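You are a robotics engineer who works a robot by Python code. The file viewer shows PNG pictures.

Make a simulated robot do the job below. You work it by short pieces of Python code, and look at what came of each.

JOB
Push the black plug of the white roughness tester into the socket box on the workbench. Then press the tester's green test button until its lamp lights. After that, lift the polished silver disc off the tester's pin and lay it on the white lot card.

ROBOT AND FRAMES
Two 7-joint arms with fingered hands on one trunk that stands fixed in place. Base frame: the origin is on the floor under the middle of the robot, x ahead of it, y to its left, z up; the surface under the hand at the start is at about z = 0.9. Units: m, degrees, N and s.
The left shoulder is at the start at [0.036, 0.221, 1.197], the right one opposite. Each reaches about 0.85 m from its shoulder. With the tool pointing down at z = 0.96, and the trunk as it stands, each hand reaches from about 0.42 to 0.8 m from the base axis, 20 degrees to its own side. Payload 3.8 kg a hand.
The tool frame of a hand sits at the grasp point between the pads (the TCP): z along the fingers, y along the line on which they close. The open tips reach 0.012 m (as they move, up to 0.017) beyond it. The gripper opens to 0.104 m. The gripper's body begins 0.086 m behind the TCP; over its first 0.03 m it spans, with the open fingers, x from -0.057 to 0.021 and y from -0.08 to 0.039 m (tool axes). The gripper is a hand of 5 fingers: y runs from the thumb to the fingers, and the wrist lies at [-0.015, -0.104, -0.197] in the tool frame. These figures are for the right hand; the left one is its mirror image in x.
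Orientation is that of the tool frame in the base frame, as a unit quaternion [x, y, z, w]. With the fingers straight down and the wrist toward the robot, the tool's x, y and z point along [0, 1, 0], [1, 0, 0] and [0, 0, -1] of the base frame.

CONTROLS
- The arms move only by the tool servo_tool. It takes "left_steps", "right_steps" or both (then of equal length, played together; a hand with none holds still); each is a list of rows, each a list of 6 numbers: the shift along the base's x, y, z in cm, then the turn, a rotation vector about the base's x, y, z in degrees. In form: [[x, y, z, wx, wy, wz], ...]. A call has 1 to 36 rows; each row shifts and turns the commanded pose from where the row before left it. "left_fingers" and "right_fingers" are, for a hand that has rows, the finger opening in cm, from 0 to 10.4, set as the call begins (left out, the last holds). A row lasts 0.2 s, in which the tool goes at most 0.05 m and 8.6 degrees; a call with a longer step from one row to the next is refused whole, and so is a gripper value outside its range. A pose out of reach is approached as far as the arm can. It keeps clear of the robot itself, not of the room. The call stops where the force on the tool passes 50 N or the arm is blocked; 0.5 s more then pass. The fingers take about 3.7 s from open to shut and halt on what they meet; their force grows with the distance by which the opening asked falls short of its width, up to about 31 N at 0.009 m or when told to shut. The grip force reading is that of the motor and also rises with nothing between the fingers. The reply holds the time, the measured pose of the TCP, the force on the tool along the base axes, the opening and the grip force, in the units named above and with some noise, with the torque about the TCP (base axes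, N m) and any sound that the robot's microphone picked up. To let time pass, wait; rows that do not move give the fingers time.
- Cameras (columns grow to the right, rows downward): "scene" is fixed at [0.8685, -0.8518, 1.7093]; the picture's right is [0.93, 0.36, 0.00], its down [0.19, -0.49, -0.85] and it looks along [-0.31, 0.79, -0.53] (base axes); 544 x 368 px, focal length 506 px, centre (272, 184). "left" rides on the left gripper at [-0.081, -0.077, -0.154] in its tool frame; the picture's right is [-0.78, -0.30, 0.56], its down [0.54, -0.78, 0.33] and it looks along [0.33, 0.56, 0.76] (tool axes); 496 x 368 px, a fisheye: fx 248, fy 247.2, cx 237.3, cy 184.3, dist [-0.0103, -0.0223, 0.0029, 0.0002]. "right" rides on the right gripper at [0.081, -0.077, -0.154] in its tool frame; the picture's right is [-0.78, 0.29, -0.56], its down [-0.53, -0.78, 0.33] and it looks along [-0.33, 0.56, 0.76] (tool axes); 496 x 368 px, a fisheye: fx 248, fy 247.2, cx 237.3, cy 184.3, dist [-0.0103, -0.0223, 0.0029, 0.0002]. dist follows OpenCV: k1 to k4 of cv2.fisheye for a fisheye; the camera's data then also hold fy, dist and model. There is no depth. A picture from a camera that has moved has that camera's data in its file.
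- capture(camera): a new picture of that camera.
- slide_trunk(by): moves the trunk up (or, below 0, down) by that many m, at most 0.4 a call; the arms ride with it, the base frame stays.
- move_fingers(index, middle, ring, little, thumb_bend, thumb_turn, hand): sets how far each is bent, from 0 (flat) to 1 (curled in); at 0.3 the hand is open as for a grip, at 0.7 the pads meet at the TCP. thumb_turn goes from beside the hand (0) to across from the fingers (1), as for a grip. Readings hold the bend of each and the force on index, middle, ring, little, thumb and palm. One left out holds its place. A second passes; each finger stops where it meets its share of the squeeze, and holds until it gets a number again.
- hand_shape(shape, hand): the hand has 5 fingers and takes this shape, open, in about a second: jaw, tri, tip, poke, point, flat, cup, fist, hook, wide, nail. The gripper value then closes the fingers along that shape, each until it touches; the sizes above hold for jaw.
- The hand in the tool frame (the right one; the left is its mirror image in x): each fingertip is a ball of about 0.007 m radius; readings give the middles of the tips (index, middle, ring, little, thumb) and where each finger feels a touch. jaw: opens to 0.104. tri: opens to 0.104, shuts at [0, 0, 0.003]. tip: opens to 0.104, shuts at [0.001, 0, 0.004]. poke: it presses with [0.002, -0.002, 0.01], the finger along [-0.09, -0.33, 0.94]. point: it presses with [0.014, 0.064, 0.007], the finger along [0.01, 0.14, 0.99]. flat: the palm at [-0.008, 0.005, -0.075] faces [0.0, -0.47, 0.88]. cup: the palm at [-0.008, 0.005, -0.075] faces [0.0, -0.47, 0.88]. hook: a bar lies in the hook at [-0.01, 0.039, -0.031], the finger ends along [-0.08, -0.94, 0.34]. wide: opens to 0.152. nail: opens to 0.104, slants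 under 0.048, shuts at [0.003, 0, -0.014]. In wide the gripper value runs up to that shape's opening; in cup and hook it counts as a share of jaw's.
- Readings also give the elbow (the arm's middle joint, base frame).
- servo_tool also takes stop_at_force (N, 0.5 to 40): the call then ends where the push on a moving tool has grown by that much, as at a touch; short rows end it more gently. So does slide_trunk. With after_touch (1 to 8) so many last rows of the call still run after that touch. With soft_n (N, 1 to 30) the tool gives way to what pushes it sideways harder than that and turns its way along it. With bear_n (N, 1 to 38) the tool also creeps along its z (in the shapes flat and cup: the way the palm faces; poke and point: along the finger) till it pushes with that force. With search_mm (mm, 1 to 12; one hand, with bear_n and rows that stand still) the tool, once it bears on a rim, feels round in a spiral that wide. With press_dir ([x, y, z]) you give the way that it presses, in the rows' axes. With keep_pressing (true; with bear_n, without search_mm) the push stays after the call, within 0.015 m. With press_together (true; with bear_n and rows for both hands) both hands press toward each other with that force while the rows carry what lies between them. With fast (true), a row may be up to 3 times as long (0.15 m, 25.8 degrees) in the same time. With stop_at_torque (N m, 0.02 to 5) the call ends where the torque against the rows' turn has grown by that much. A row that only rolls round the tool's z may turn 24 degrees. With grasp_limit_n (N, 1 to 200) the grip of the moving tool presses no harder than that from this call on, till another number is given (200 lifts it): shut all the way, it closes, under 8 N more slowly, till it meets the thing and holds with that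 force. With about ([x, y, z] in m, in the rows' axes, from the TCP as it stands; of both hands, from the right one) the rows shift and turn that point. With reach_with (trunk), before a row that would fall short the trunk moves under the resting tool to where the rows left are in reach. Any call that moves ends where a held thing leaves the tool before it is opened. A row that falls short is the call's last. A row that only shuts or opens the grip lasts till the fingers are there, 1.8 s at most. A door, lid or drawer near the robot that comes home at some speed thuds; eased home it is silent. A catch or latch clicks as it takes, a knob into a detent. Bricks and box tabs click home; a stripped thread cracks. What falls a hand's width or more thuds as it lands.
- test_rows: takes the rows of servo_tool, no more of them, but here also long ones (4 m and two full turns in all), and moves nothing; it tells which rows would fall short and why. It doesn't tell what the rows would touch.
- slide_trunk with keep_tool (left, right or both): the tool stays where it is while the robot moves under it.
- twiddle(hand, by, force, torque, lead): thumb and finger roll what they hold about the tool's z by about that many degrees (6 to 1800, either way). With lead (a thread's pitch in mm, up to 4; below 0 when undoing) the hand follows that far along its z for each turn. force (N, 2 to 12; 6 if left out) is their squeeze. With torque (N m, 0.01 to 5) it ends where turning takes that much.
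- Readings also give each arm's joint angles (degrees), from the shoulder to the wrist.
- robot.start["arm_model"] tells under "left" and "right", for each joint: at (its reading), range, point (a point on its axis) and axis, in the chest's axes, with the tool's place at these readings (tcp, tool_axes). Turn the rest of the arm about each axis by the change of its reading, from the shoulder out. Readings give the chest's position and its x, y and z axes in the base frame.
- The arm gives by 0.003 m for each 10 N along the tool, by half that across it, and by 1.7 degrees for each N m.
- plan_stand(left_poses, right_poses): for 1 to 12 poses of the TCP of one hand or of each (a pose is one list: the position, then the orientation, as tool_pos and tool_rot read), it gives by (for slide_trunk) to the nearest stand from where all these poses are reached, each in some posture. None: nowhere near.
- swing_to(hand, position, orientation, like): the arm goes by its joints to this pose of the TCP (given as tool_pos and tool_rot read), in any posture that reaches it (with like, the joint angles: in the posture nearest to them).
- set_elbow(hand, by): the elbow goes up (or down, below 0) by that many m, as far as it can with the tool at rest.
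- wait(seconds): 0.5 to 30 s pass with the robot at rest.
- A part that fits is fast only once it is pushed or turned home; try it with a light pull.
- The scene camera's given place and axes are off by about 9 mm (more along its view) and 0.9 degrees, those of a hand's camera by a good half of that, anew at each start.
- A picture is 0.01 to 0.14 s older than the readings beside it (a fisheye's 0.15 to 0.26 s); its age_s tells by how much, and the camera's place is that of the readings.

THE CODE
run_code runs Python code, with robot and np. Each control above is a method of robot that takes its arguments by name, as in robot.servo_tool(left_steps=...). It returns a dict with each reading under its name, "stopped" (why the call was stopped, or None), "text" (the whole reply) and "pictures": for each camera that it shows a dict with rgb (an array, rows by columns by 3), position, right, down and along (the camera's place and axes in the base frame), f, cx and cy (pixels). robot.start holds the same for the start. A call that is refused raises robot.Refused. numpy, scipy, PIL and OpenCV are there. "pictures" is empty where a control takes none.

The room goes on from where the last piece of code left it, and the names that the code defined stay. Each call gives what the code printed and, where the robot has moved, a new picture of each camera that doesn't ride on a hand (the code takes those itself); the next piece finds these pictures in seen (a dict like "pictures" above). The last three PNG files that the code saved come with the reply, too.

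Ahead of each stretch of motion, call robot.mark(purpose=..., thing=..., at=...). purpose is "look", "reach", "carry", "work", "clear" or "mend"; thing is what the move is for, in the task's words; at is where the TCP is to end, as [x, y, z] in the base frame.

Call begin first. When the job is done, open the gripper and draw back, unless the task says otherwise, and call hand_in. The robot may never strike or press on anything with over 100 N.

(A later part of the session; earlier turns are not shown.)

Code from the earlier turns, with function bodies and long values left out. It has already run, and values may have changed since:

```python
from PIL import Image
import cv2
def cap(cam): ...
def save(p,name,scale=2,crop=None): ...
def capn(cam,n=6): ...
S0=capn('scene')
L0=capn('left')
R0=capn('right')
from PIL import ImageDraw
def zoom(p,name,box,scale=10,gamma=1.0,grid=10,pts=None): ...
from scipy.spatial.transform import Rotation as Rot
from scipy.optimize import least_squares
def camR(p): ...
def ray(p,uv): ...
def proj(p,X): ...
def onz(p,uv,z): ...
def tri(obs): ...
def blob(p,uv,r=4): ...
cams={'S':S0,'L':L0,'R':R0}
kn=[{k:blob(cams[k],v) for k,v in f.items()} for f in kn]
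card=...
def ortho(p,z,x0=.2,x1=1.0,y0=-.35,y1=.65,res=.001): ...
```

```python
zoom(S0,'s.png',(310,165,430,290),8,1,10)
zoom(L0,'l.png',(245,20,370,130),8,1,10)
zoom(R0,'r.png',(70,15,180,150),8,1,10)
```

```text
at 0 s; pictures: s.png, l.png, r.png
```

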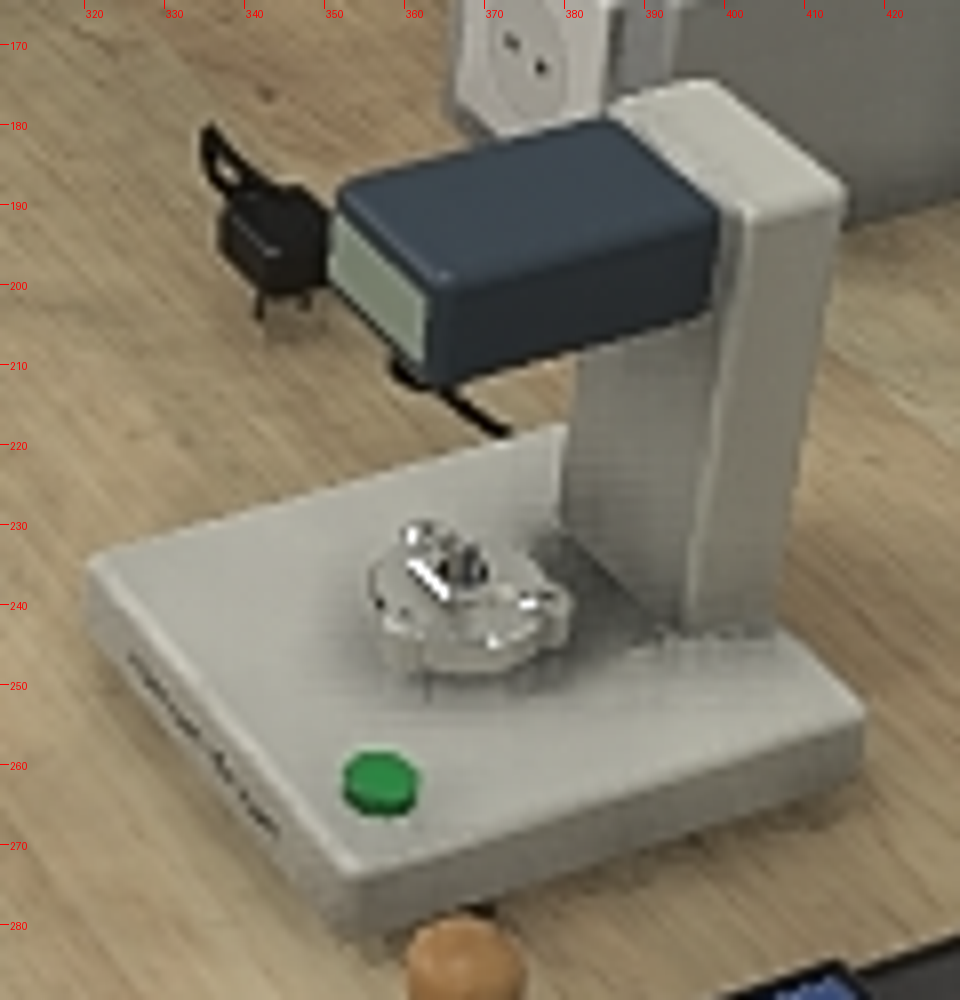

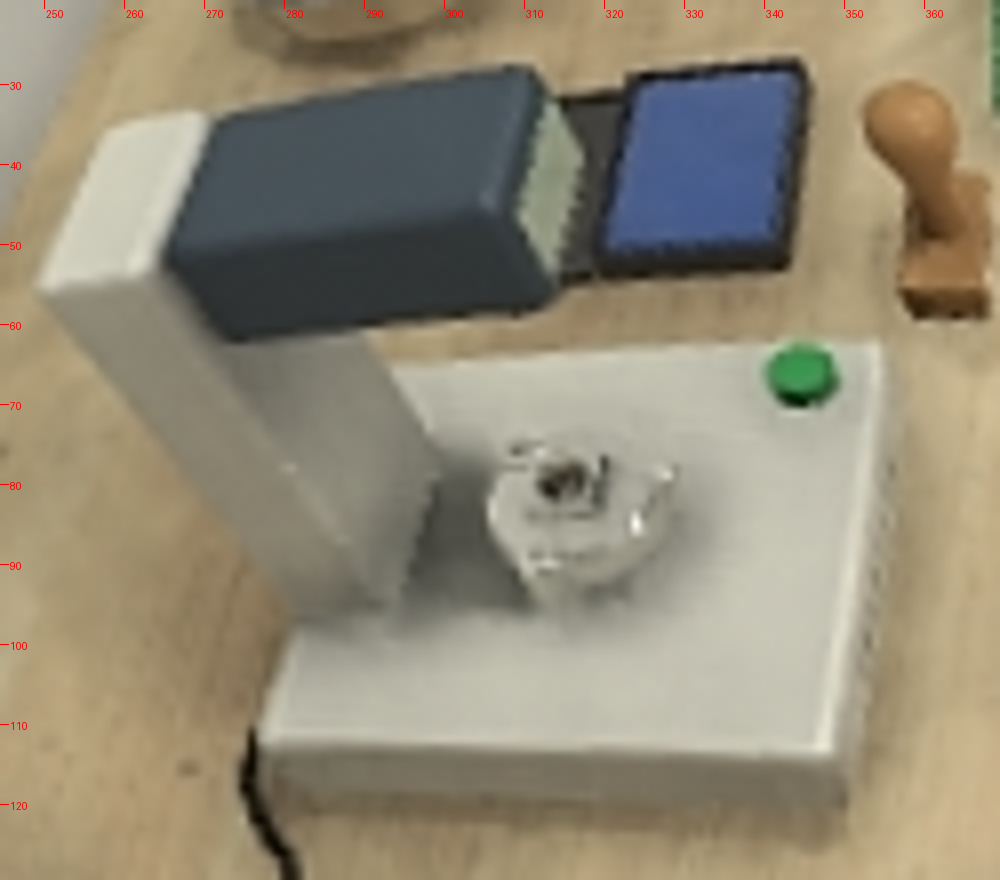

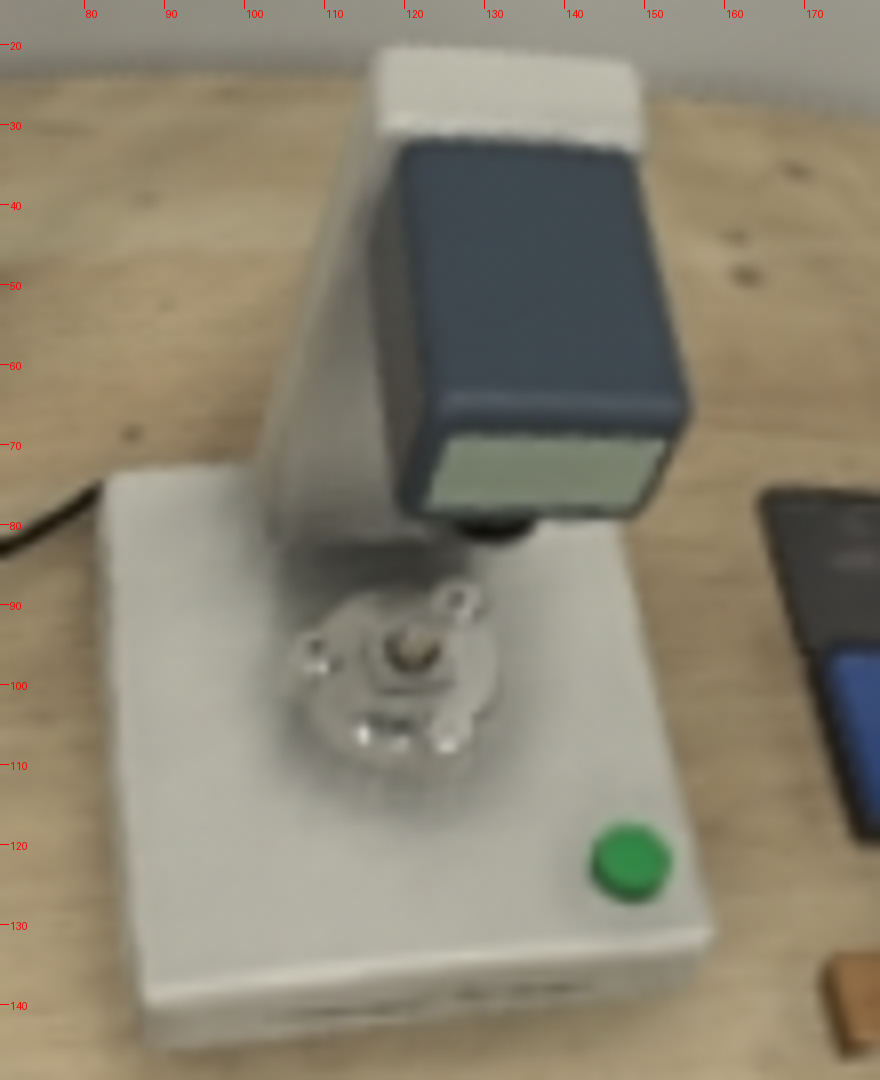

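```python
kn2=kn+[dict(S=blob(S0,(343,176.2),3),L=blob(L0,(238.5,183),3))]
feats={}
for i,f in enumerate(kn2): feats['k%d'%i]=(f,True,0.3)
for i,f in enumerate(card): feats['c%d'%i]=(f,True,0.5)
feats['btn']=(dict(S=(357.2,261.6),L=(344.9,65.6),R=(148.6,121.6)),False,.4)
feats['dTL']=(dict(S=(351.6,191.2),R=(125.5,68.5),L=(309.2,45)),False,.5)
feats['dTR']=(dict(S=(362.9,201.4),R=(153.2,69.2),L=(313,31.5)),False,.5)
feats['dBR']=(dict(S=(362.6,210.3),R=(148.2,78),L=(317.6,39.7)),False,.5)
feats['dBL']=(dict(S=(350.8,199.7),R=(122.2,78),L=(314,54)),False,.5)
feats['bFL']=(dict(S=(320.3,234.6),L=(348.4,113.6),R=(87.5,139.6)),False,.8)
feats['bFR']=(dict(S=(353.3,273.6),L=(354.8,62.3),R=(158.8,131.2)),False,.8)
feats['hL']=(dict(S=blob(S0,(373.5,169.7),2),R=blob(R0,(22.9,47.4),3)),False,.3)
feats['hR']=(dict(S=blob(S0,(377.1,172.9),2),R=blob(R0,(29.8,46.3),3)),False,.3)
feats['stamp']=(dict(S=(367.7,286.5),L=(358,35),R=(194.6,127.7)),False,.7)
def corr(p,d):
    q=dict(p);R=camR(p);q['position']=p['position']+R@d[:3];R2=R@Rot.from_rotvec(d[3:]).as_matrix()
    q['right'],q['down'],q['along']=R2.T;return q
def BA(cams,feats):
    names=list(feats)
    x0=np.r_[np.zeros(18),.91,np.concatenate([tri([(cams[k],v) for k,v in feats[n][0].items()])[0] for n in names])]
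    def res(x):
        D={'S':x[:6],'L':x[6:12],'R':x[12:18]}
        cc={k:corr(p,D[k[0]]) for k,p in cams.items()}
        r=[x[:3]/np.array([.005,.005,.008]),x[3:6]/np.radians(.55),x[6:9]/.003,x[9:12]/np.radians(.35),x[12:15]/.003,x[15:18]/np.radians(.35)]
        for i,n in enumerate(names):
            X=x[19+3*i:22+3*i];f,t,s=feats[n]
            for k,v in f.items(): r.append((proj(cc[k],X)[0]-v)/s)
            if t: r.append([(X[2]-x[18])/.0004])
        return np.concatenate(r)
    s=least_squares(res,x0,x_scale=0.01);x=s.x
    cov=np.linalg.inv(s.jac.T@s.jac);sd=np.sqrt(np.diag(cov))
    D={'S':x[:6],'L':x[6:12],'R':x[12:18]}
    print('cost',s.cost,len(s.fun)-len(x),'zt',x[18],sd[18])
    for k in D: print(k,D[k][:3],np.degrees(D[k][3:]))
    P={}
    for i,n in enumerate(names):
        X=x[19+3*i:22+3*i];P[n]=X
        print(n,X,sd[19+3*i:22+3*i],{k:np.round(proj(corr(cams[k],D[k[0]]),X)[0]-v,1).tolist() for k,v in feats[n][0].items()})
    return D,P,x[18]
D,P,zt=BA(cams,feats)
S,L,R=corr(S0,D['S']),corr(L0,D['L']),corr(R0,D['R'])
print('loop',tri([(S,(335.7,181)),(R,(8.5,91)),(L,(263,185.5))]))
print('plug',tri([(S,(344,194.5)),(R,(29.5,89.5)),(L,(271.5,163))]))
print('pin',tri([(S,(341.8,204.5)),(R,(30.7,100.5)),(L,(281,168.3))]))
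print('sleeve',tri([(S,(340,186.5)),(R,(17,90)),(L,(266.5,177))]))
print('discpin',tri([(S,(367.3,233.5)),(R,(121.5,95)),(L,(314.5,78.5))]))
for uv in [(341.8,204.5),(347.5,203)]: print(onz(S,uv,zt))
```

```text
cost 449.05713132762145 65 zt 0.8944495131722604 0.0042295588296538626
S [-0.0152 -0.0413 -0.0133] [-3.0691  1.3817  1.3582]
L [0.0015 0.0031 0.0074] [-0.0468  0.9043 -1.4956]
R [0.0036 0.0009 0.0103] [ 0.0514  0.3691 -1.5631]
k0 [0.5419 0.0046 0.8932] [0.0027 0.0026 0.0042] {'S': [-2.3, -1.0], 'R': [0.3, -0.7], 'L': [-0.8, -1.2]}
k1 [ 0.5027 -0.0414  0.8941] [0.0026 0.0026 0.0042] {'S': [-1.7, -0.1], 'R': [0.1, -0.5], 'L': [-0.9, -0.6]}
k2 [ 0.6976 -0.1258  0.8943] [0.0033 0.0029 0.0042] {'S': [1.0, -0.6], 'R': [0.3, 0.4], 'L': [0.9, 0.4]}
k3 [ 0.7734 -0.0964  0.8934] [0.0037 0.003  0.0042] {'S': [0.7, -1.6], 'R': [0.7, 0.3], 'L': [1.1, -0.2]}
k4 [ 0.5529 -0.1459  0.8953] [0.0027 0.0028 0.0042] {'S': [0.6, 0.8], 'R': [-0.2, 0.2], 'L': [0.1, 0.7]}
k5 [0.7837 0.2602 0.8938] [0.0042 0.0037 0.0042] {'R': [-1.8, 0.1], 'L': [-0.1, -2.1]}
k6 [0.6365 0.4055 0.8965] [0.0035 0.0044 0.0043] {'S': [2.8, 2.0], 'L': [1.3, 2.7]}
c0 [ 0.5111 -0.0805  0.8946] [0.0027 0.0027 0.0042] {'S': [-1.1, 0.6], 'R': [-0.1, -0.5], 'L': [-0.6, 0.0]}
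c1 [ 0.5633 -0.0234  0.8942] [0.0028 0.0027 0.0042] {'S': [-1.6, -0.5], 'R': [0.4, -0.6], 'L': [-0.6, -0.5]}
c2 [ 0.6575 -0.1106  0.8945] [0.0032 0.0029 0.0042] {'S': [0.9, -0.2], 'R': [0.1, 0.4], 'L': [0.4, 0.6]}
c3 [ 0.606  -0.1663  0.8951] [0.003  0.003  0.0042] {'S': [0.8, 1.4], 'R': [-0.5, 0.1], 'L': [0.1, 1.4]}
btn [0.7454 0.0291 0.928 ] [0.0035 0.0029 0.0041] {'S': [-0.2, 0.0], 'L': [-0.4, 0.1], 'R': [0.3, 0.1]}
dTL [0.7031 0.1054 1.0682] [0.0032 0.0027 0.0032] {'S': [-0.6, -0.0], 'R': [0.6, 0.2], 'L': [-0.7, 0.4]}
dTR [0.7373 0.0718 1.0693] [0.0034 0.0027 0.0032] {'S': [0.0, 0.6], 'R': [-0.7, -0.0], 'L': [-0.1, -0.9]}
dBR [0.7379 0.0718 1.0444] [0.0034 0.0027 0.0034] {'S': [-0.5, 0.5], 'R': [-0.1, 0.0], 'L': [-0.6, -0.4]}
dBL [0.703  0.105  1.0436] [0.0033 0.0027 0.0034] {'S': [-0.7, 0.1], 'R': [0.6, 0.2], 'L': [-0.9, 0.2]}
bFL [0.6324 0.108  0.9138] [0.0033 0.003  0.0046] {'S': [-1.8, 0.3], 'L': [-1.8, 0.1], 'R': [1.0, 0.2]}
bFR [ 0.7452 -0.0021  0.9197] [0.0037 0.0031 0.0045] {'S': [0.5, -0.4], 'L': [-0.1, 0.0], 'R': [0.0, 0.6]}
hL [0.7104 0.4508 0.9138] [0.0039 0.0056 0.0049] {'S': [0.0, -0.0], 'R': [0.0, 0.0]}
hR [0.7237 0.4333 0.9167] [0.0039 0.0054 0.0048] {'S': [0.0, -0.0], 'R': [0.0, 0.0]}
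stamp [ 0.7875 -0.0619  0.9527] [0.0038 0.0031 0.0041] {'S': [1.1, -0.8], 'L': [1.0, 0.4], 'R': [0.0, 0.5]}
loop (array([0.6068, 0.3597, 0.9038]), [[-3.3, 1.6], [1.6, -0.1], [-4.7, -0.9]])
plug (array([0.6463, 0.3181, 0.897 ]), [[-1.8, 0.4], [1.5, 0.4], [-2.8, -0.0]])
pin (array([0.6423, 0.3107, 0.8647]), [[-2.3, 0.6], [1.8, 0.4], [-3.3, -0.2]])
sleeve (array([0.6244, 0.3453, 0.8984]), [[-3.1, 1.4], [1.5, 0.2], [-4.5, -0.9]])
discpin (array([0.7498, 0.1157, 0.9427]), [[-0.8, 0.7], [-0.0, -0.4], [-0.7, -0.3]])
[0.6548 0.2767 0.8944]
[0.6684 0.2887 0.8944]
at 0 s; pictures: none, as the robot has not moved
```

```python
del feats['k6']
D,P,zt=BA(cams,feats)
S,L,R=corr(S0,D['S']),corr(L0,D['L']),corr(R0,D['R'])
print('loop',tri([(S,(335.7,181)),(R,(8.5,91)),(L,(263,185.5))]))
print('plug',tri([(S,(344,194.5)),(R,(29.5,89.5)),(L,(271.5,163))]))
print('pin',tri([(S,(341.8,204.5)),(R,(30.7,100.5)),(L,(281,168.3))]))
print('sleeve',tri([(S,(340,186.5)),(R,(17,90)),(L,(266.5,177))]))
print('discpin',tri([(S,(367.3,233.5)),(R,(121.5,95)),(L,(314.5,78.5))]))
for uv in [(341.8,204.5),(347.5,203)]: print(onz(S,uv,zt))
```

```text
cost 17.12983888994669 63 zt 0.9037076122052197 0.004260242445020546
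S [ 0.0046 -0.001   0.0021] [-0.4507 -0.3025 -0.0733]
L [-0.0027 -0.0011 -0.0011] [ 0.3014 -0.2274  0.6939]
R [-0.0006  0.004   0.0016] [-0.0647 -0.2319 -0.2105]
k0 [0.5311 0.0166 0.9036] [0.0027 0.0027 0.0043] {'S': [-0.1, -0.1], 'R': [-0.0, -0.1], 'L': [0.0, -0.1]}
k1 [ 0.4922 -0.0284  0.9036] [0.0026 0.0026 0.0043] {'S': [-0.0, -0.1], 'R': [0.0, 0.1], 'L': [-0.1, -0.1]}
k2 [ 0.6838 -0.1131  0.9037] [0.0032 0.0029 0.0043] {'S': [0.1, -0.0], 'R': [0.1, -0.0], 'L': [0.1, 0.1]}
k3 [ 0.7578 -0.0843  0.9037] [0.0036 0.003  0.0043] {'S': [0.0, -0.0], 'R': [0.1, -0.1], 'L': [0.1, 0.1]}
k4 [ 0.5413 -0.1322  0.9035] [0.0027 0.0029 0.0043] {'S': [0.1, -0.2], 'R': [0.0, 0.1], 'L': [0.1, -0.1]}
k5 [0.7828 0.2655 0.9037] [0.0042 0.0037 0.0043] {'R': [-0.1, 0.0], 'L': [-0.0, -0.1]}
c0 [ 0.5002 -0.0671  0.9037] [0.0027 0.0028 0.0043] {'S': [-0.2, 0.0], 'R': [-0.0, -0.2], 'L': [0.0, -0.0]}
c1 [ 0.5521 -0.0112  0.9038] [0.0028 0.0027 0.0043] {'S': [-0.0, 0.4], 'R': [0.1, -0.1], 'L': [-0.0, 0.4]}
c2 [ 0.6443 -0.098   0.9039] [0.0031 0.0029 0.0043] {'S': [0.4, 0.3], 'R': [-0.1, 0.3], 'L': [0.0, 0.4]}
c3 [ 0.5937 -0.1527  0.9039] [0.0029 0.003  0.0043] {'S': [-0.5, 0.5], 'R': [-0.1, -0.4], 'L': [-0.3, 0.3]}
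btn [0.7275 0.0366 0.9468] [0.0035 0.0029 0.0041] {'S': [-0.1, 0.0], 'L': [-0.2, -0.0], 'R': [0.1, 0.0]}
dTL [0.6856 0.1071 1.086 ] [0.0032 0.0027 0.0032] {'S': [0.1, -0.4], 'R': [0.4, 0.2], 'L': [-0.0, 0.4]}
dTR [0.7194 0.0742 1.0852] [0.0033 0.0027 0.0033] {'S': [0.2, 0.4], 'R': [-0.7, 0.0], 'L': [0.1, -0.8]}
dBR [0.7199 0.0748 1.0612] [0.0034 0.0027 0.0034] {'S': [-0.3, 0.3], 'R': [-0.2, 0.0], 'L': [-0.3, -0.3]}
dBL [0.6855 0.1073 1.0622] [0.0032 0.0027 0.0034] {'S': [0.0, -0.3], 'R': [0.3, 0.2], 'L': [-0.2, 0.2]}
bFL [0.6173 0.1147 0.9367] [0.0032 0.003  0.0046] {'S': [0.1, -0.3], 'L': [-0.3, 0.1], 'R': [0.3, 0.3]}
bFR [0.7279 0.0065 0.9369] [0.0036 0.0031 0.0044] {'S': [0.4, -0.2], 'L': [-0.0, -0.1], 'R': [-0.1, 0.5]}
hL [0.6819 0.4155 0.9694] [0.0038 0.0051 0.0048] {'S': [-0.1, 0.1], 'R': [-0.0, -0.1]}
hR [0.6949 0.4012 0.97  ] [0.0038 0.005  0.0047] {'S': [-0.1, 0.1], 'R': [-0.0, -0.1]}
stamp [ 0.7705 -0.0532  0.9658] [0.0037 0.0031 0.0041] {'S': [0.3, -0.2], 'L': [0.2, 0.2], 'R': [0.1, 0.1]}
loop (array([0.5885, 0.3497, 0.9463]), [[-0.6, 0.8], [-0.5, -0.1], [-1.0, -0.8]])
plug (array([0.6267, 0.3114, 0.9366]), [[0.5, -0.3], [-0.3, 0.3], [0.4, -0.1]])
pin (array([0.6231, 0.3058, 0.9052]), [[0.1, -0.1], [-0.0, 0.3], [-0.2, -0.1]])
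sleeve (array([0.6054, 0.3366, 0.94  ]), [[-0.5, 0.6], [-0.5, 0.2], [-1.0, -0.8]])
discpin (array([0.73  , 0.1194, 0.9664]), [[-0.2, 0.5], [-0.6, -0.6], [0.2, -0.4]])
[0.6226 0.3074 0.9037]
[0.6356 0.3205 0.9037]
at 0 s; pictures: none, as the robot has not moved
```

```python
th=np.radians(45.8)
U=np.array([np.cos(th),np.sin(th),0]);W=np.array([-np.sin(th),np.cos(th),0]);Z=np.array([0,0,1.])
B=np.array([U,W,Z]).T
tb=lambda X: np.asarray(X)@B
fb=lambda X: np.asarray(X)@B.T
for n in P: print(n,tb(P[n]))
for n,o in dict(colTopBL=[(S,(397.5,174.5)),(L,(249.5,55.5)),(R,(116.5,20.5))],colTopBR=[(S,(415.5,188.5)),(L,(258.5,35)),(R,(149,22.5))],colTopFL=[(S,(385,178)),(L,(264.5,54)),(R,(117,31.5))],
   colBotFL=[(S,(379.5,231)),(L,(293,95.5)),(R,(104,82.5))],boxTR=[(S,(393.7,164.5)),(L,(212,127.5)),(R,(52,23.5))],plateTR=[(S,(385.5,165.5)),(R,(42.5,31)),(L,(216,139.5))],
   probe=[(S,(362.5,211)),(R,(131,79))],cordend=[(L,(276,110.5)),(R,(82,75.3))]).items():
    X,e=tri(o);print(n,tb(X),e)
import itertools
from scipy.spatial import ConvexHull
from scipy.ndimage import map_coordinates
def sph(n=60):
    i=np.arange(n)+.5;ph=np.arccos(1-2*i/n);t=np.pi*(1+5**.5)*i
    return np.c_[np.cos(t)*np.sin(ph),np.sin(t)*np.sin(ph),np.cos(ph)]
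SP=sph(150)
def rbox(c,Rm,h,r):
    cs=np.array(list(itertools.product([-1,1],repeat=3)))*(np.array(h)-r)
    return c+((cs[:,None]+r*SP[None]).reshape(-1,3))@Rm.T
def edgepts(p,c,angs,rmax=20,thr=None):
    g=p['rgb'].astype(float).mean(2);out=[]
    for a in np.radians(angs):
        t=np.arange(0,rmax,.05);x=c[0]+t*np.cos(a);y=c[1]+t*np.sin(a)
        v=map_coordinates(g,[y,x],order=1);i=np.argmax(v>thr);out.append((x[i],y[i]))
    return np.array(out)
eS=edgepts(S,(344,194.5),np.r_[np.arange(125,215,8),[75,85,95],np.arange(285,330,8)],thr=75)
eL=edgepts(L,(271,163),np.r_[np.arange(-70,80,8),np.arange(135,250,8)],thr=95)
eR=edgepts(R,(29.5,89.5),np.r_[np.arange(-25,150,8),np.arange(215,300,8)],thr=78)
def hulld(p,X,e):
    h=ConvexHull(proj(p,X));return (e@h.equations[:,:2].T+h.equations[:,2]).max(1)
def res(x):
    X=rbox(fb(x[:3]),B@Rot.from_rotvec(x[3:6]).as_matrix(),x[6:9],x[9])
    return np.r_[hulld(S,X,eS),hulld(L,X,eL),hulld(R,X,eR),x[3:6]*2,(x[9]-.004)*200]
s=least_squares(res,np.r_[tb([.6267,.3114,.9366]),0,0,0,.018,.02,.012,.004],x_scale=.01,diff_step=None)
print(s.x,np.degrees(s.x[3:6]),s.cost)
x=s.x;X=rbox(fb(x[:3]),B@Rot.from_rotvec(x[3:6]).as_matrix(),x[6:9],x[9])
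def hullp(p,X): q=proj(p,X);return q[ConvexHull(q).vertices]
zoom(S,'s.png',(328,175,362,212),24,.5,5,hullp(S,X));zoom(L,'l.png',(254,148,290,190),22,.5,5,hullp(L,X));zoom(R,'r.png',(4,72,46,108),22,.5,5,hullp(R,X))
for uv in [(341.8,204.5),(347.5,203)]: print(tb(onz(S,uv,zt)))
```

```text
k0 [ 0.3822 -0.3692  0.9036]
k1 [ 0.3228 -0.3727  0.9036]
k2 [ 0.3956 -0.5691  0.9037]
k3 [ 0.4679 -0.6021  0.9037]
k4 [ 0.2826 -0.4802  0.9035]
k5 [ 0.736  -0.3761  0.9037]
c0 [ 0.3006 -0.4054  0.9037]
c1 [ 0.3768 -0.4036  0.9038]
c2 [ 0.379  -0.5302  0.9039]
c3 [ 0.3045 -0.5321  0.9039]
btn [ 0.5334 -0.4961  0.9468]
dTL [ 0.5547 -0.4168  1.086 ]
dTR [ 0.5547 -0.464   1.0852]
dBR [ 0.5555 -0.4639  1.0612]
dBL [ 0.5549 -0.4167  1.0622]
bFL [ 0.5126 -0.3626  0.9367]
bFR [ 0.5121 -0.5173  0.9369]
hL [ 0.7733 -0.1992  0.9694]
hR [ 0.7721 -0.2185  0.97  ]
stamp [ 0.499  -0.5894  0.9658]
colTopBL [ 0.685  -0.4086  1.0918] [[-0.0, -0.0], [-0.1, -0.0], [0.0, 0.1]]
colTopBR [ 0.6847 -0.4762  1.0923] [[-0.0, 0.0], [-0.0, -0.0], [-0.0, 0.0]]
colTopFL [ 0.6499 -0.4079  1.0898] [[-0.2, 0.3], [-0.6, -0.4], [-0.2, 0.3]]
colBotFL [ 0.6547 -0.4122  0.9381] [[0.7, -0.4], [0.8, 0.1], [-0.3, 0.0]]
boxTR [ 0.7843 -0.2712  1.0229] [[0.3, -0.1], [0.8, 0.0], [-0.3, -0.4]]
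plateTR [ 0.7749 -0.2488  1.0092] [[0.2, 0.2], [-0.6, 0.1], [0.0, -0.5]]
probe [ 0.5731 -0.4406  1.0397] [[-0.1, 0.1], [0.0, -0.2]]
cordend [ 0.6833 -0.3619  0.9429] [[1.5, 1.0], [0.5, -1.9]]
[ 0.6627 -0.2326  0.9331 -0.0056  0.0674 -0.0067  0.0179  0.0199  0.0128  0.0061] [-0.3218  3.864  -0.3813] 37.597500073796255
[ 0.6544 -0.2321  0.9037]
[ 0.6729 -0.2323  0.9037]
at 0 s; pictures: s.png, l.png, r.png
```

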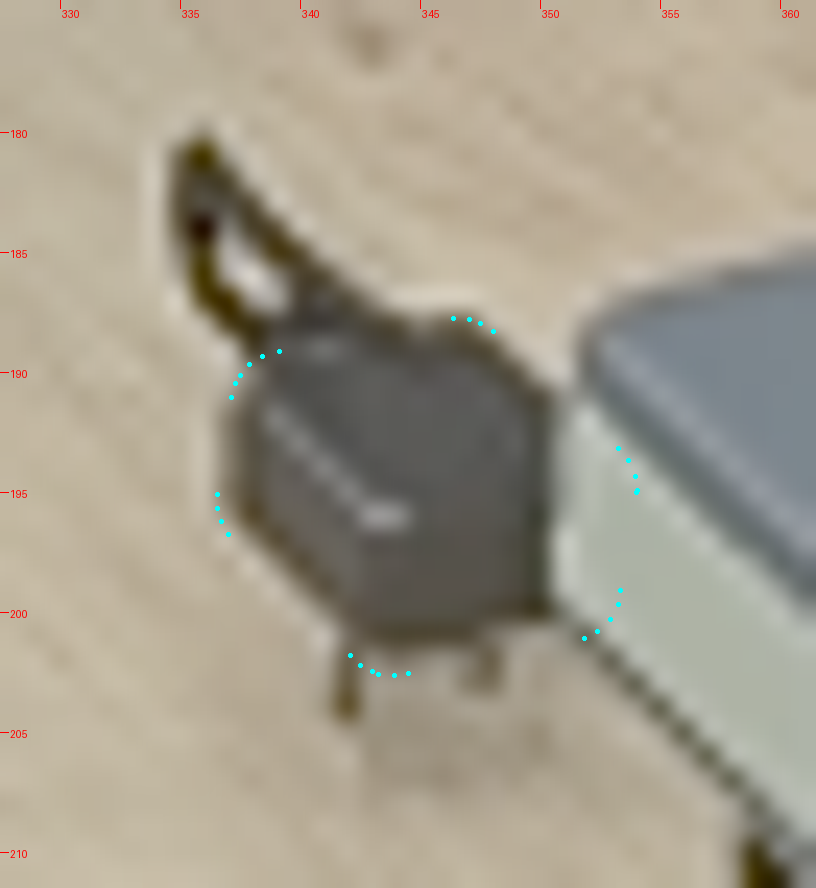

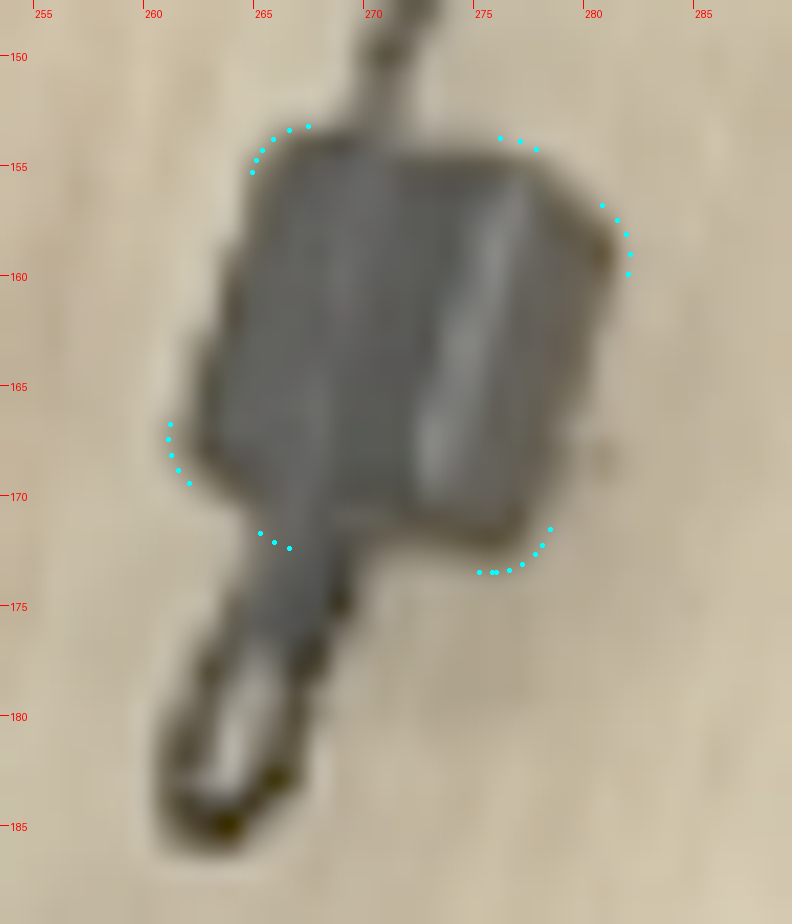

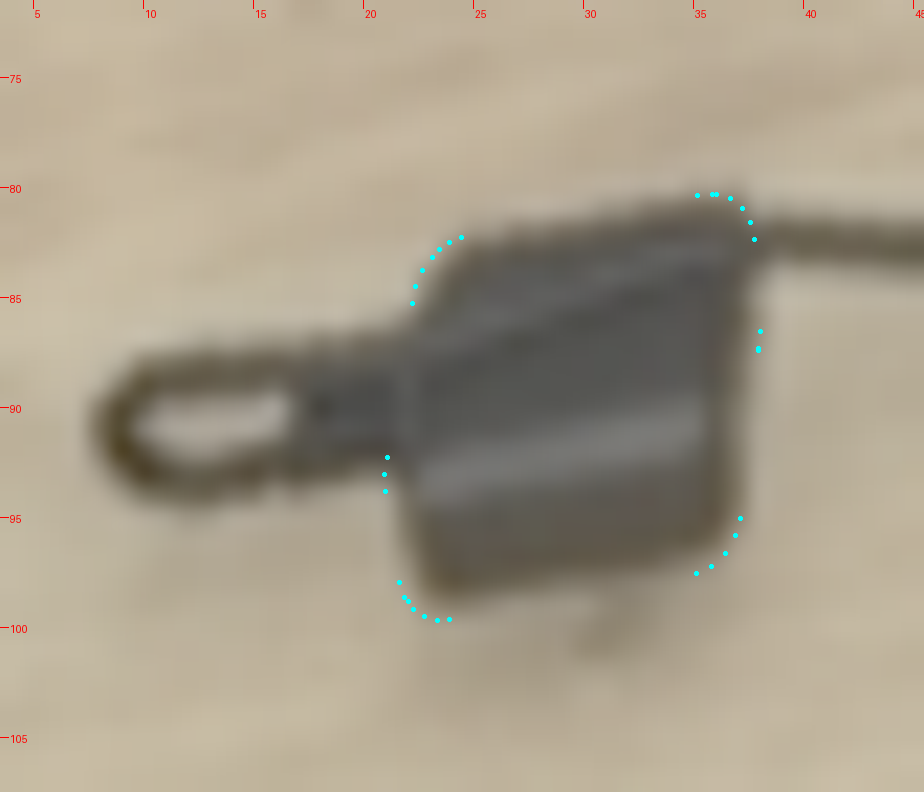

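```python
zoom(S,'s.png',(355,125,450,200),10,1.3,10)
zoom(L,'l.png',(160,115,250,210),10,1.3,10)
for uv in [(368.3,145.2),(393.7,164.5),(440.5,153.5),(412,136)]: print('box',tb(onz(S,uv,1.0229)))
for uv in [(369.5,153),(385.5,165.5)]: print('plate',tb(onz(S,uv,1.0092)))
print('scale',[tb(onz(L,uv,.925)) for uv in [(326,202),(433,223),(404,320),(296,286)]])
AM=robot.start['arm_model']
st=robot.start
def fk(side,q,st_=None,dz=0):
    s_=st_ or st
    m=AM[side];T=np.eye(4);pts=[]
    C=np.eye(4);C[:3,:3]=np.array(s_['chest axes']).T;C[:3,3]=np.array(s_['chest position'])+[0,0,dz]
    for i in range(7):
        p=np.array(m['point'][i]);a=np.array(m['axis'][i]);a=a/np.linalg.norm(a)
        pts.append((C@T@np.r_[p,1])[:3])
        Rm=Rot.from_rotvec(a*np.radians(q[i]-m['at'][i])).as_matrix()
        M=np.eye(4);M[:3,:3]=Rm;M[:3,3]=p-Rm@p;T=T@M
    T=C@T
    return (T@np.r_[m['tcp'],1])[:3],T[:3,:3]@np.array(m['tool_axes']).T,np.array(pts)
def ik(side,pos,Rm,q0,dz=0,wq=2e-5):
    rg=np.array(AM[side]['range']);q0=np.clip(q0,rg[:,0]+1.1,rg[:,1]-1.1)
    def r(q):
        p,Rr,_=fk(side,q,dz=dz);return np.r_[p-pos,.2*Rot.from_matrix(Rr@Rm.T).as_rotvec(),wq*(q-q0)]
    s=least_squares(r,q0,bounds=(rg[:,0]+1,rg[:,1]-1));return s.x,np.linalg.norm(s.fun[:6])
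print(fk('left',st['left_joint angles']))
def frame(y,z):
    y=np.array(y,float);z=np.array(z,float);z/=np.linalg.norm(z);y-=z*(y@z);y/=np.linalg.norm(y);return np.array([np.cross(y,z),y,z]).T
from scipy.spatial.transform import Slerp
def pose(side,s_=None):
    s_=s_ or st
    return np.array(s_[side+'_tool_pos']),Rot.from_quat(s_[side+'_tool_rot']).as_matrix()
def trace(side,q,wps,n=8,dz=0):
    p0,R0_,_=fk(side,q,dz=dz)
    for p1,R1 in wps:
        sl=Slerp([0,1],Rot.from_matrix([R0_,R1]));em=0
        for t in np.linspace(0,1,n+1)[1:]:
            q,e=ik(side,p0+(p1-p0)*t,sl(t).as_matrix(),q,dz);em=max(em,e)
        pts=fk(side,q,dz=dz)[2];sx=-1 if side=='left' else 1
        print(' q',q.round(0),'err',round(em,4),'elb',tb(pts[3]).round(3),'wr',tb(pts[5]).round(3),'cam',tb(p1+R1@[.081*sx,-.077,-.154]).round(3))
        p0,R0_=p1,R1
    return q
pg=fb([.663,-.2325,.934]);ps=fb([.762,-.209,.97])
for a in (15,25,35):
    c,s_=np.cos(np.radians(a)),np.sin(np.radians(a))
    print('A',a);trace('left',np.array(st['left_joint angles']),[(pg,frame(U,-c*Z+s_*W)),(ps,frame(W,c*U-s_*Z))])
    print('B',a);trace('left',np.array(st['left_joint angles']),[(pg,frame(U,-c*Z-s_*W)),(ps,frame(-W,c*U-s_*Z))])
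```

```text
box [ 0.7827 -0.1488  1.0229]
box [ 0.7834 -0.2711  1.0229]
box [ 0.9395 -0.2743  1.0229]
box [ 0.9341 -0.1531  1.0229]
plate [ 0.775  -0.1693  1.0092]
plate [ 0.7753 -0.2475  1.0092]
scale [array([ 0.5232, -0.1723,  0.925 ]), array([ 0.3133, -0.1717,  0.925 ]), array([ 0.3161, -0.0036,  0.925 ]), array([ 0.53  , -0.0053,  0.925 ])]
(array([0.3904, 0.2959, 1.2109]), array([[-0.0008,  1.0001,  0.0012],
       [ 1.    ,  0.0008, -0.001 ],
       [-0.0009,  0.0012, -1.0001]]), array([[0.0356, 0.1519, 1.197 ],
       [0.0356, 0.2209, 1.1971],
       [0.0622, 0.3033, 1.1832],
       [0.1441, 0.4926, 1.1726],
       [0.2022, 0.4488, 1.2539],
       [0.2857, 0.311 , 1.4081],
       [0.3189, 0.311 , 1.3641]]))
A 15
 q [ 70.  30. -57.  67.  22. -98.  63.] err 0.0 elb [0.444 0.038 1.097] wr [ 0.559 -0.269  1.128] cam [ 0.586 -0.351  1.062]
 q [ 59.  -6.   8.  34. -88. -83. 171.] err 0.0043 elb [ 0.342 -0.071  1.051] wr [ 0.565 -0.309  1.01 ] cam [ 0.634 -0.286  1.088]
B 15
 q [ 51.  44. -40.  89.  27. -80.  77.] err 0.0 elb [0.442 0.135 1.059] wr [ 0.559 -0.167  1.121] cam [ 0.586 -0.271  1.104]
 q [ 61.  61. -72.  89. -12. -35.  13.] err 0.0 elb [0.456 0.193 1.111] wr [ 0.575 -0.105  1.036] cam [ 0.592 -0.132  0.932]
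A 25
 q [  74.   23.  -62.   55.   20. -101.   58.] err 0.0 elb [0.434 0.002 1.11 ] wr [ 0.559 -0.302  1.119] cam [ 0.586 -0.371  1.039]
 q [ 68.  10. -45.  32. -27. -97. 171.] err 0.0 elb [ 0.391 -0.045  1.084] wr [ 0.577 -0.313  1.04 ] cam [ 0.657 -0.286  1.108]
B 25
 q [ 44.  47. -34.  94.  28. -71.  82.] err 0.0 elb [0.433 0.163 1.047] wr [ 0.559 -0.135  1.107] cam [ 0.586 -0.241  1.108]
 q [ 61.  61. -66.  88.  10. -33.  -3.] err 0.0 elb [0.457 0.193 1.114] wr [ 0.59  -0.105  1.067] cam [ 0.588 -0.132  0.962]
A 35
 q [  78.   15.  -68.   41.   18. -101.   52.] err 0.0 elb [ 0.413 -0.038  1.124] wr [ 0.559 -0.333  1.104] cam [ 0.586 -0.387  1.014]
 q [ 75.  11. -55.  29.  -8. -98. 166.] err 0.0 elb [ 0.402 -0.047  1.11 ] wr [ 0.592 -0.313  1.071] cam [ 0.682 -0.286  1.125]
B 35
 q [ 35.  49. -28.  97.  29. -60.  86.] err 0.0 elb [0.421 0.188 1.036] wr [ 0.559 -0.107  1.087] cam [ 0.586 -0.211  1.107]
 q [ 61.  60. -61.  86.  33. -35. -19.] err 0.0 elb [0.459 0.188 1.114] wr [ 0.609 -0.105  1.095] cam [ 0.589 -0.132  0.992]
at 0 s; pictures: s.png, l.png
```

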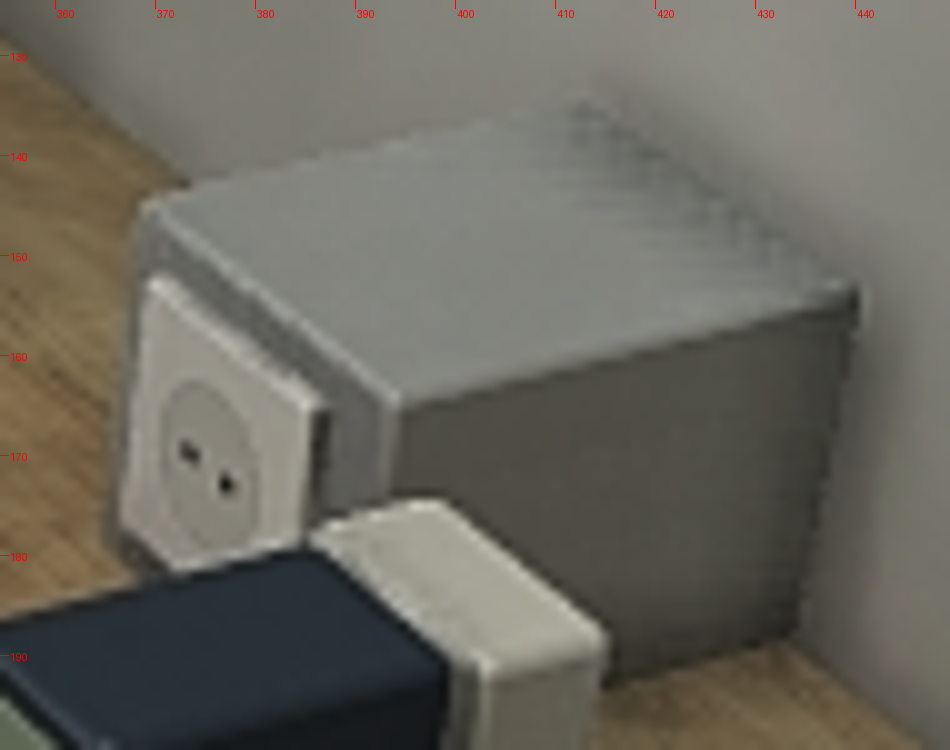

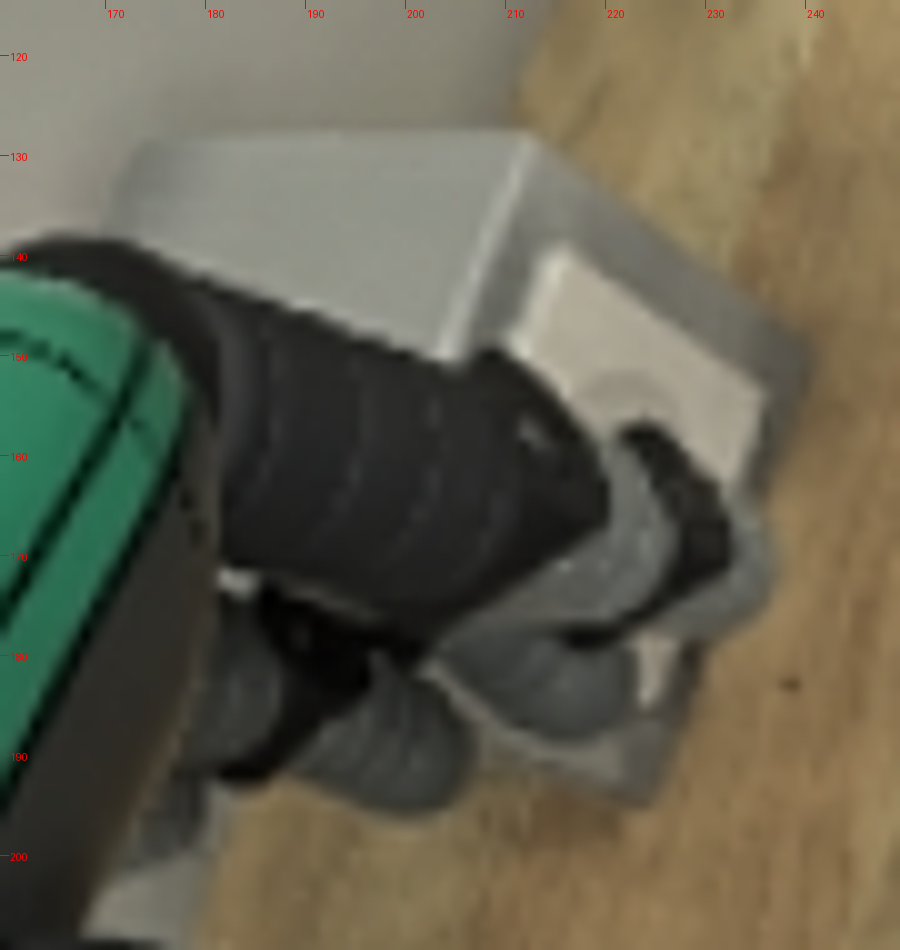

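```python
pr,Rr=pose('right');pl,Rl=pose('left')
pts=np.r_[pr+np.array(st['right_fingertips'])@Rr.T,pl+np.array(st['left_fingertips'])@Rl.T,[pr+Rr@[.081,-.077,-.154],pl+Rl@[-.081,-.077,-.154]],fk('right',st['right_joint angles'])[2],fk('left',st['left_joint angles'])[2]]
zoom(S,'s.png',(120,0,310,190),5,.8,20,proj(S,pts))
zoom(L,'l.png',(0,100,330,368),3,.8,20,proj(L,pts[5:10]))
```

```text
at 0 s; pictures: s.png, l.png
```

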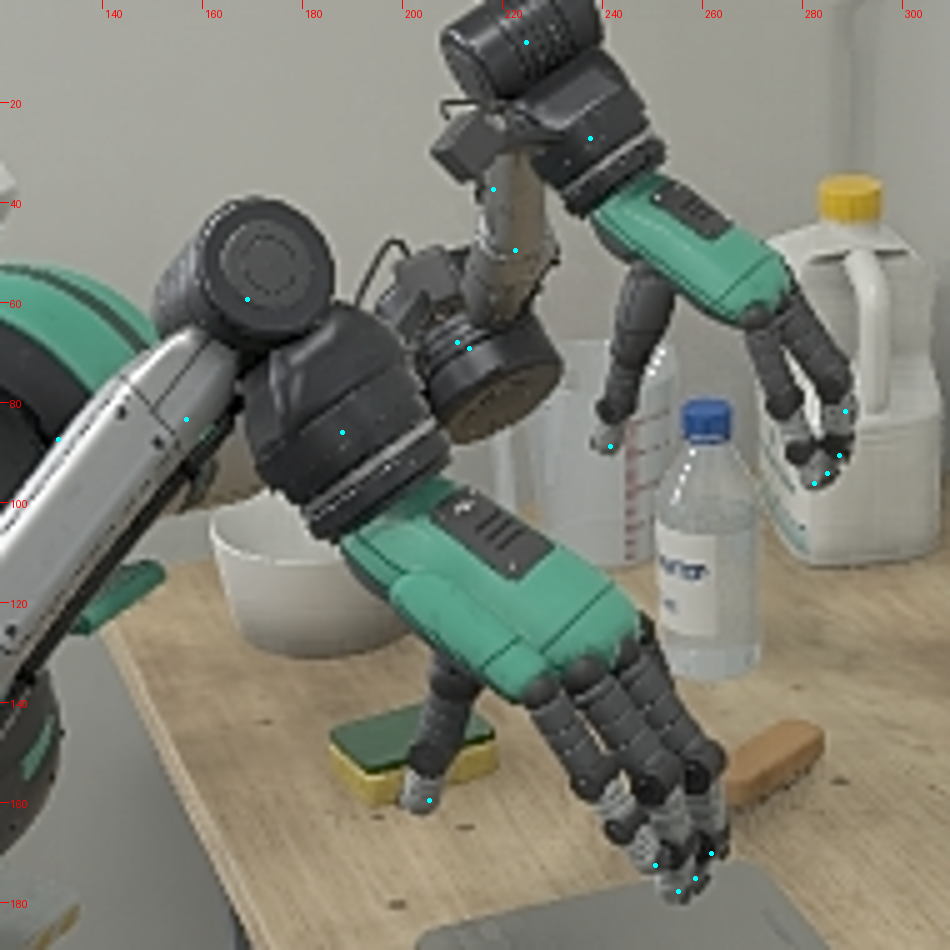

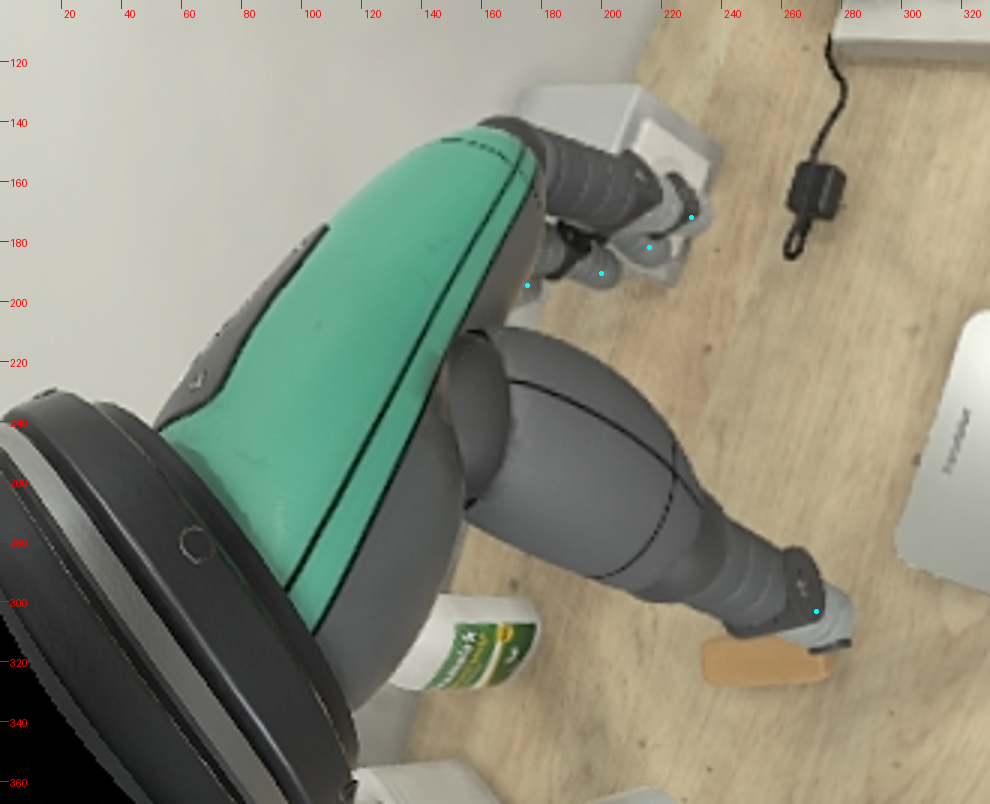

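```python
for n,uv in dict(water=(262,131),spray=(322.5,131),jug=(290,108),pitcher=(238,108),bowl=(183,126),sponge=(203,155),brush=(273,157)).items(): print(n,tb(onz(S,uv,zt)))
def rows_from(p0,R0_,poses):
    out=[]
    for p,Rm in poses:
        out.append(np.r_[(p-p0)*100,np.degrees(Rot.from_matrix(Rm@R0_.T).as_rotvec())].round(4).tolist());p0,R0_=p,Rm
    return out
from scipy.interpolate import CubicSpline,PchipInterpolator
from scipy.spatial.transform import RotationSpline
def path(p0,R0_,wps,v=.035,wv=7.0):
    ps=np.array([p0]+[w[0] for w in wps]);Rs=Rot.from_matrix([R0_]+[w[1] for w in wps])
    d=np.maximum(np.linalg.norm(np.diff(ps,axis=0),axis=1)/v,np.degrees((Rs[1:]*Rs[:-1].inv()).magnitude())/wv)+1e-6
    t=np.r_[0,np.cumsum(d)]
    fp=PchipInterpolator(t,tb(ps));fr=Slerp(t,Rs)
    n=max(1,int(np.ceil(t[-1])))
    while True:
        k=np.arange(n)+.5;wgt=np.minimum(1,np.minimum(k+.5,n-k+.5)/3);s=np.clip(np.cumsum(wgt)/wgt.sum()*t[-1],0,t[-1])
        poses=[(fb(fp(x)),fr(x).as_matrix()) for x in s];r=np.array(rows_from(p0,R0_,poses))
        if np.linalg.norm(r[:,:3],axis=1).max()<=min(v*115,4.9) and np.linalg.norm(r[:,3:],axis=1).max()<=min(wv*1.15,8.5): return r.tolist()
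        n+=1
def show(side,r=None):
    r=r or st;p,Rm=pose(side,r)
    print('t',r['clock'],'stopped',r['stopped'],'| bench',tb(p),'F',tb(r[side+'_ft_force']).round(1),'T',tb(r[side+'_wrist_torque']).round(2),'w',r[side+'_grip_width'],r[side+'_grip_force'])
    print(' ff',r[side+'_finger forces'],'bend',r[side+'_bend'],'q',r[side+'_joint angles'],'elb',tb(r[side+'_elbow']).round(3))
    print(' tips',r[side+'_fingertips'])
def go(side,wps,fingers=None,v=.035,wv=7.0,extra=0,**kw):
    global st
    rows=path(*pose(side),wps,v,wv)+[[0]*6]*extra
    if fingers is not None: kw[side+'_fingers']=fingers
    st=robot.servo_tool(**{side+'_steps':rows},**kw);show(side);return st
a=np.radians(25);c_,s_=np.cos(a),np.sin(a)
Rg=frame(U,-c_*Z-s_*W);Rs_=frame(-W,c_*U-s_*Z)
pg=fb([.663,-.2325,.939]);pre=pg-Rg[:,2]*.06
rows=rows_from(*pose('left'),[(pre,Rg),(pg,Rg),(pg+Z*.04,Rg),(fb([.715,-.209,.975]),Rs_),(fb([.76,-.209,.97]),Rs_)])
print(robot.test_rows(left_steps=rows)['text'])
print(len(path(*pose('left'),[(pre,Rg)])))
```

```text
water [0.6329 0.2846 0.9037]
spray [0.8298 0.1954 0.9037]
jug [0.8122 0.425  0.9037]
pitcher [0.6269 0.509  0.9037]
bowl [0.3867 0.441  0.9037]
sponge [0.3869 0.2021 0.9037]
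brush [0.5907 0.0952 0.9037]
every row is in reach
left fingertips at the last pose, as now bent (base frame): [[0.722, 0.36, 0.964], [0.728, 0.365, 0.979], [0.731, 0.367, 0.996], [0.721, 0.361, 1.018], [0.639, 0.443, 0.97]]
10
at 0 s; pictures: scene
```

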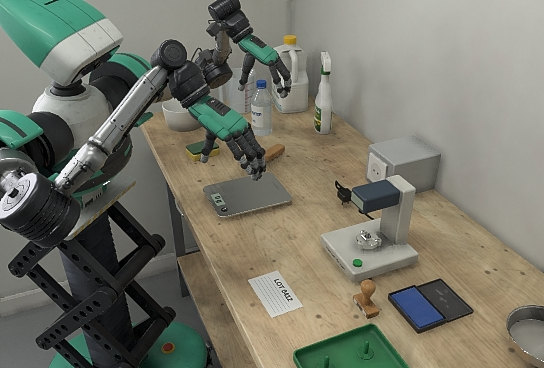

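```python
robot.mark(purpose='reach',thing='black plug',at=pg.tolist())
st=robot.hand_shape(shape='tri',hand='left');show('left')
go('left',[(pre,Rg)],fingers=6.5)
print(st['text'])
L1r=capn('left');L1=corr(L1r,D['L']);st1=st
X=rbox(fb([.663,-.2325,.9335]),B,[.0175,.018,.011],.004)
zoom(L1,'l.png',(0,0,496,368),2,.8,20,hullp(L1,X))
R1r=capn('right');R1=corr(R1r,D['R']);S1r=capn('scene');S1=corr(S1r,D['S'])
zoom(R1,'r.png',(0,0,160,160),6,.8,20,hullp(R1,X))
```

```text
t 0.9 stopped None | bench [ 0.4837 -0.0744  1.2105] F [ 0.4 -0.6  0.3] T [-0.01  0.02  0.  ] w 0.1022 0.2
 ff [0.1, 0.1, 0.0, 0.0, 0.0, 0.1] bend [0.31, 0.3, 0.92, 0.92, 0.3, 0.97] q [67.7, 70.0, -15.9, 125.2, 81.0, -109.1, 40.9] elb [0.453 0.242 1.174]
 tips [[-0.0079, 0.0578, 0.0023], [0.0093, 0.0586, 0.0035], [0.0259, -0.0081, -0.0498], [0.0362, -0.0091, -0.0551], [-0.0001, -0.0587, 0.0015]]
t 3.5 stopped None | bench [ 0.6635 -0.2062  0.9945] F [ 0.4 -0.1  0.1] T [ 0.04 -0.02  0.  ] w 0.065 0.1
 ff [0.1, 0.0, 0.0, 0.0, 0.1, 0.0] bend [0.45, 0.45, 0.95, 0.96, 0.45, 0.99] q [47.7, 55.0, -33.5, 99.8, 36.5, -75.2, 81.6] elb [0.447 0.186 1.081]
 tips [[-0.0087, 0.0395, 0.0041], [0.0088, 0.0386, 0.0038], [0.0252, -0.0066, -0.0555], [0.036, -0.008, -0.0619], [-0.0002, -0.0402, 0.0035]]
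clock: 3.5
left_tool_pos: [0.6104, 0.3319, 0.9945]
left_tool_rot: [0.368, 0.904, -0.081, 0.202]
left_ft_force: [0.4, 0.2, 0.1]
left_wrist_torque: [0.04, 0.01, 0.0]
left_grip_width: 0.065
left_grip_force: 0.1
left_shape: tri
left_bend: [0.45, 0.45, 0.95, 0.96, 0.45, 0.99]
left_finger forces: [0.1, 0.0, 0.0, 0.0, 0.1, 0.0]
left_fingertips: [[-0.0087, 0.0395, 0.0041], [0.0088, 0.0386, 0.0038], [0.0252, -0.0066, -0.0555], [0.036, -0.008, -0.0619], [-0.0002, -0.0402, 0.0035]]
left_joint angles: [47.7, 55.0, -33.5, 99.8, 36.5, -75.2, 81.6]
left_elbow: [0.1784, 0.4498, 1.0813]
right_tool_pos: [0.4922, -0.0983, 1.2244]
right_tool_rot: [0.707, 0.707, -0.001, -0.001]
right_ft_force: [0.7, -0.4, -0.1]
right_wrist_torque: [-0.02, -0.03, -0.02]
right_grip_width: 0.1035
right_grip_force: 0.0
right_shape: jaw
right_bend: [0.3, 0.3, 0.3, 0.3, 0.3, 0.97]
right_finger forces: [0.0, 0.0, 0.0, 0.0, 0.1, 0.1]
right_fingertips: [[0.0054, 0.0584, 0.003], [-0.0108, 0.0587, 0.0047], [-0.0279, 0.0592, 0.0004], [-0.0431, 0.0571, -0.0189], [0.0004, -0.0584, 0.002]]
right_joint angles: [102.2, 35.5, -59.4, 103.6, -111.4, 106.3, -121.6]
right_elbow: [0.2848, -0.3711, 1.2401]
left joints allow a turn about the tool's z of: [150.0, -120.0]
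trunk travel left (down, up): [-0.272, 0.184]
chest position: [-0.0039, -0.0002, 1.2004]
chest axes: [[0.9959, 0.0, -0.0906], [0.0, 1.0, 0.0], [0.0906, 0.0, 0.9959]]
at 3 s; pictures: scene, l.png, r.png
```

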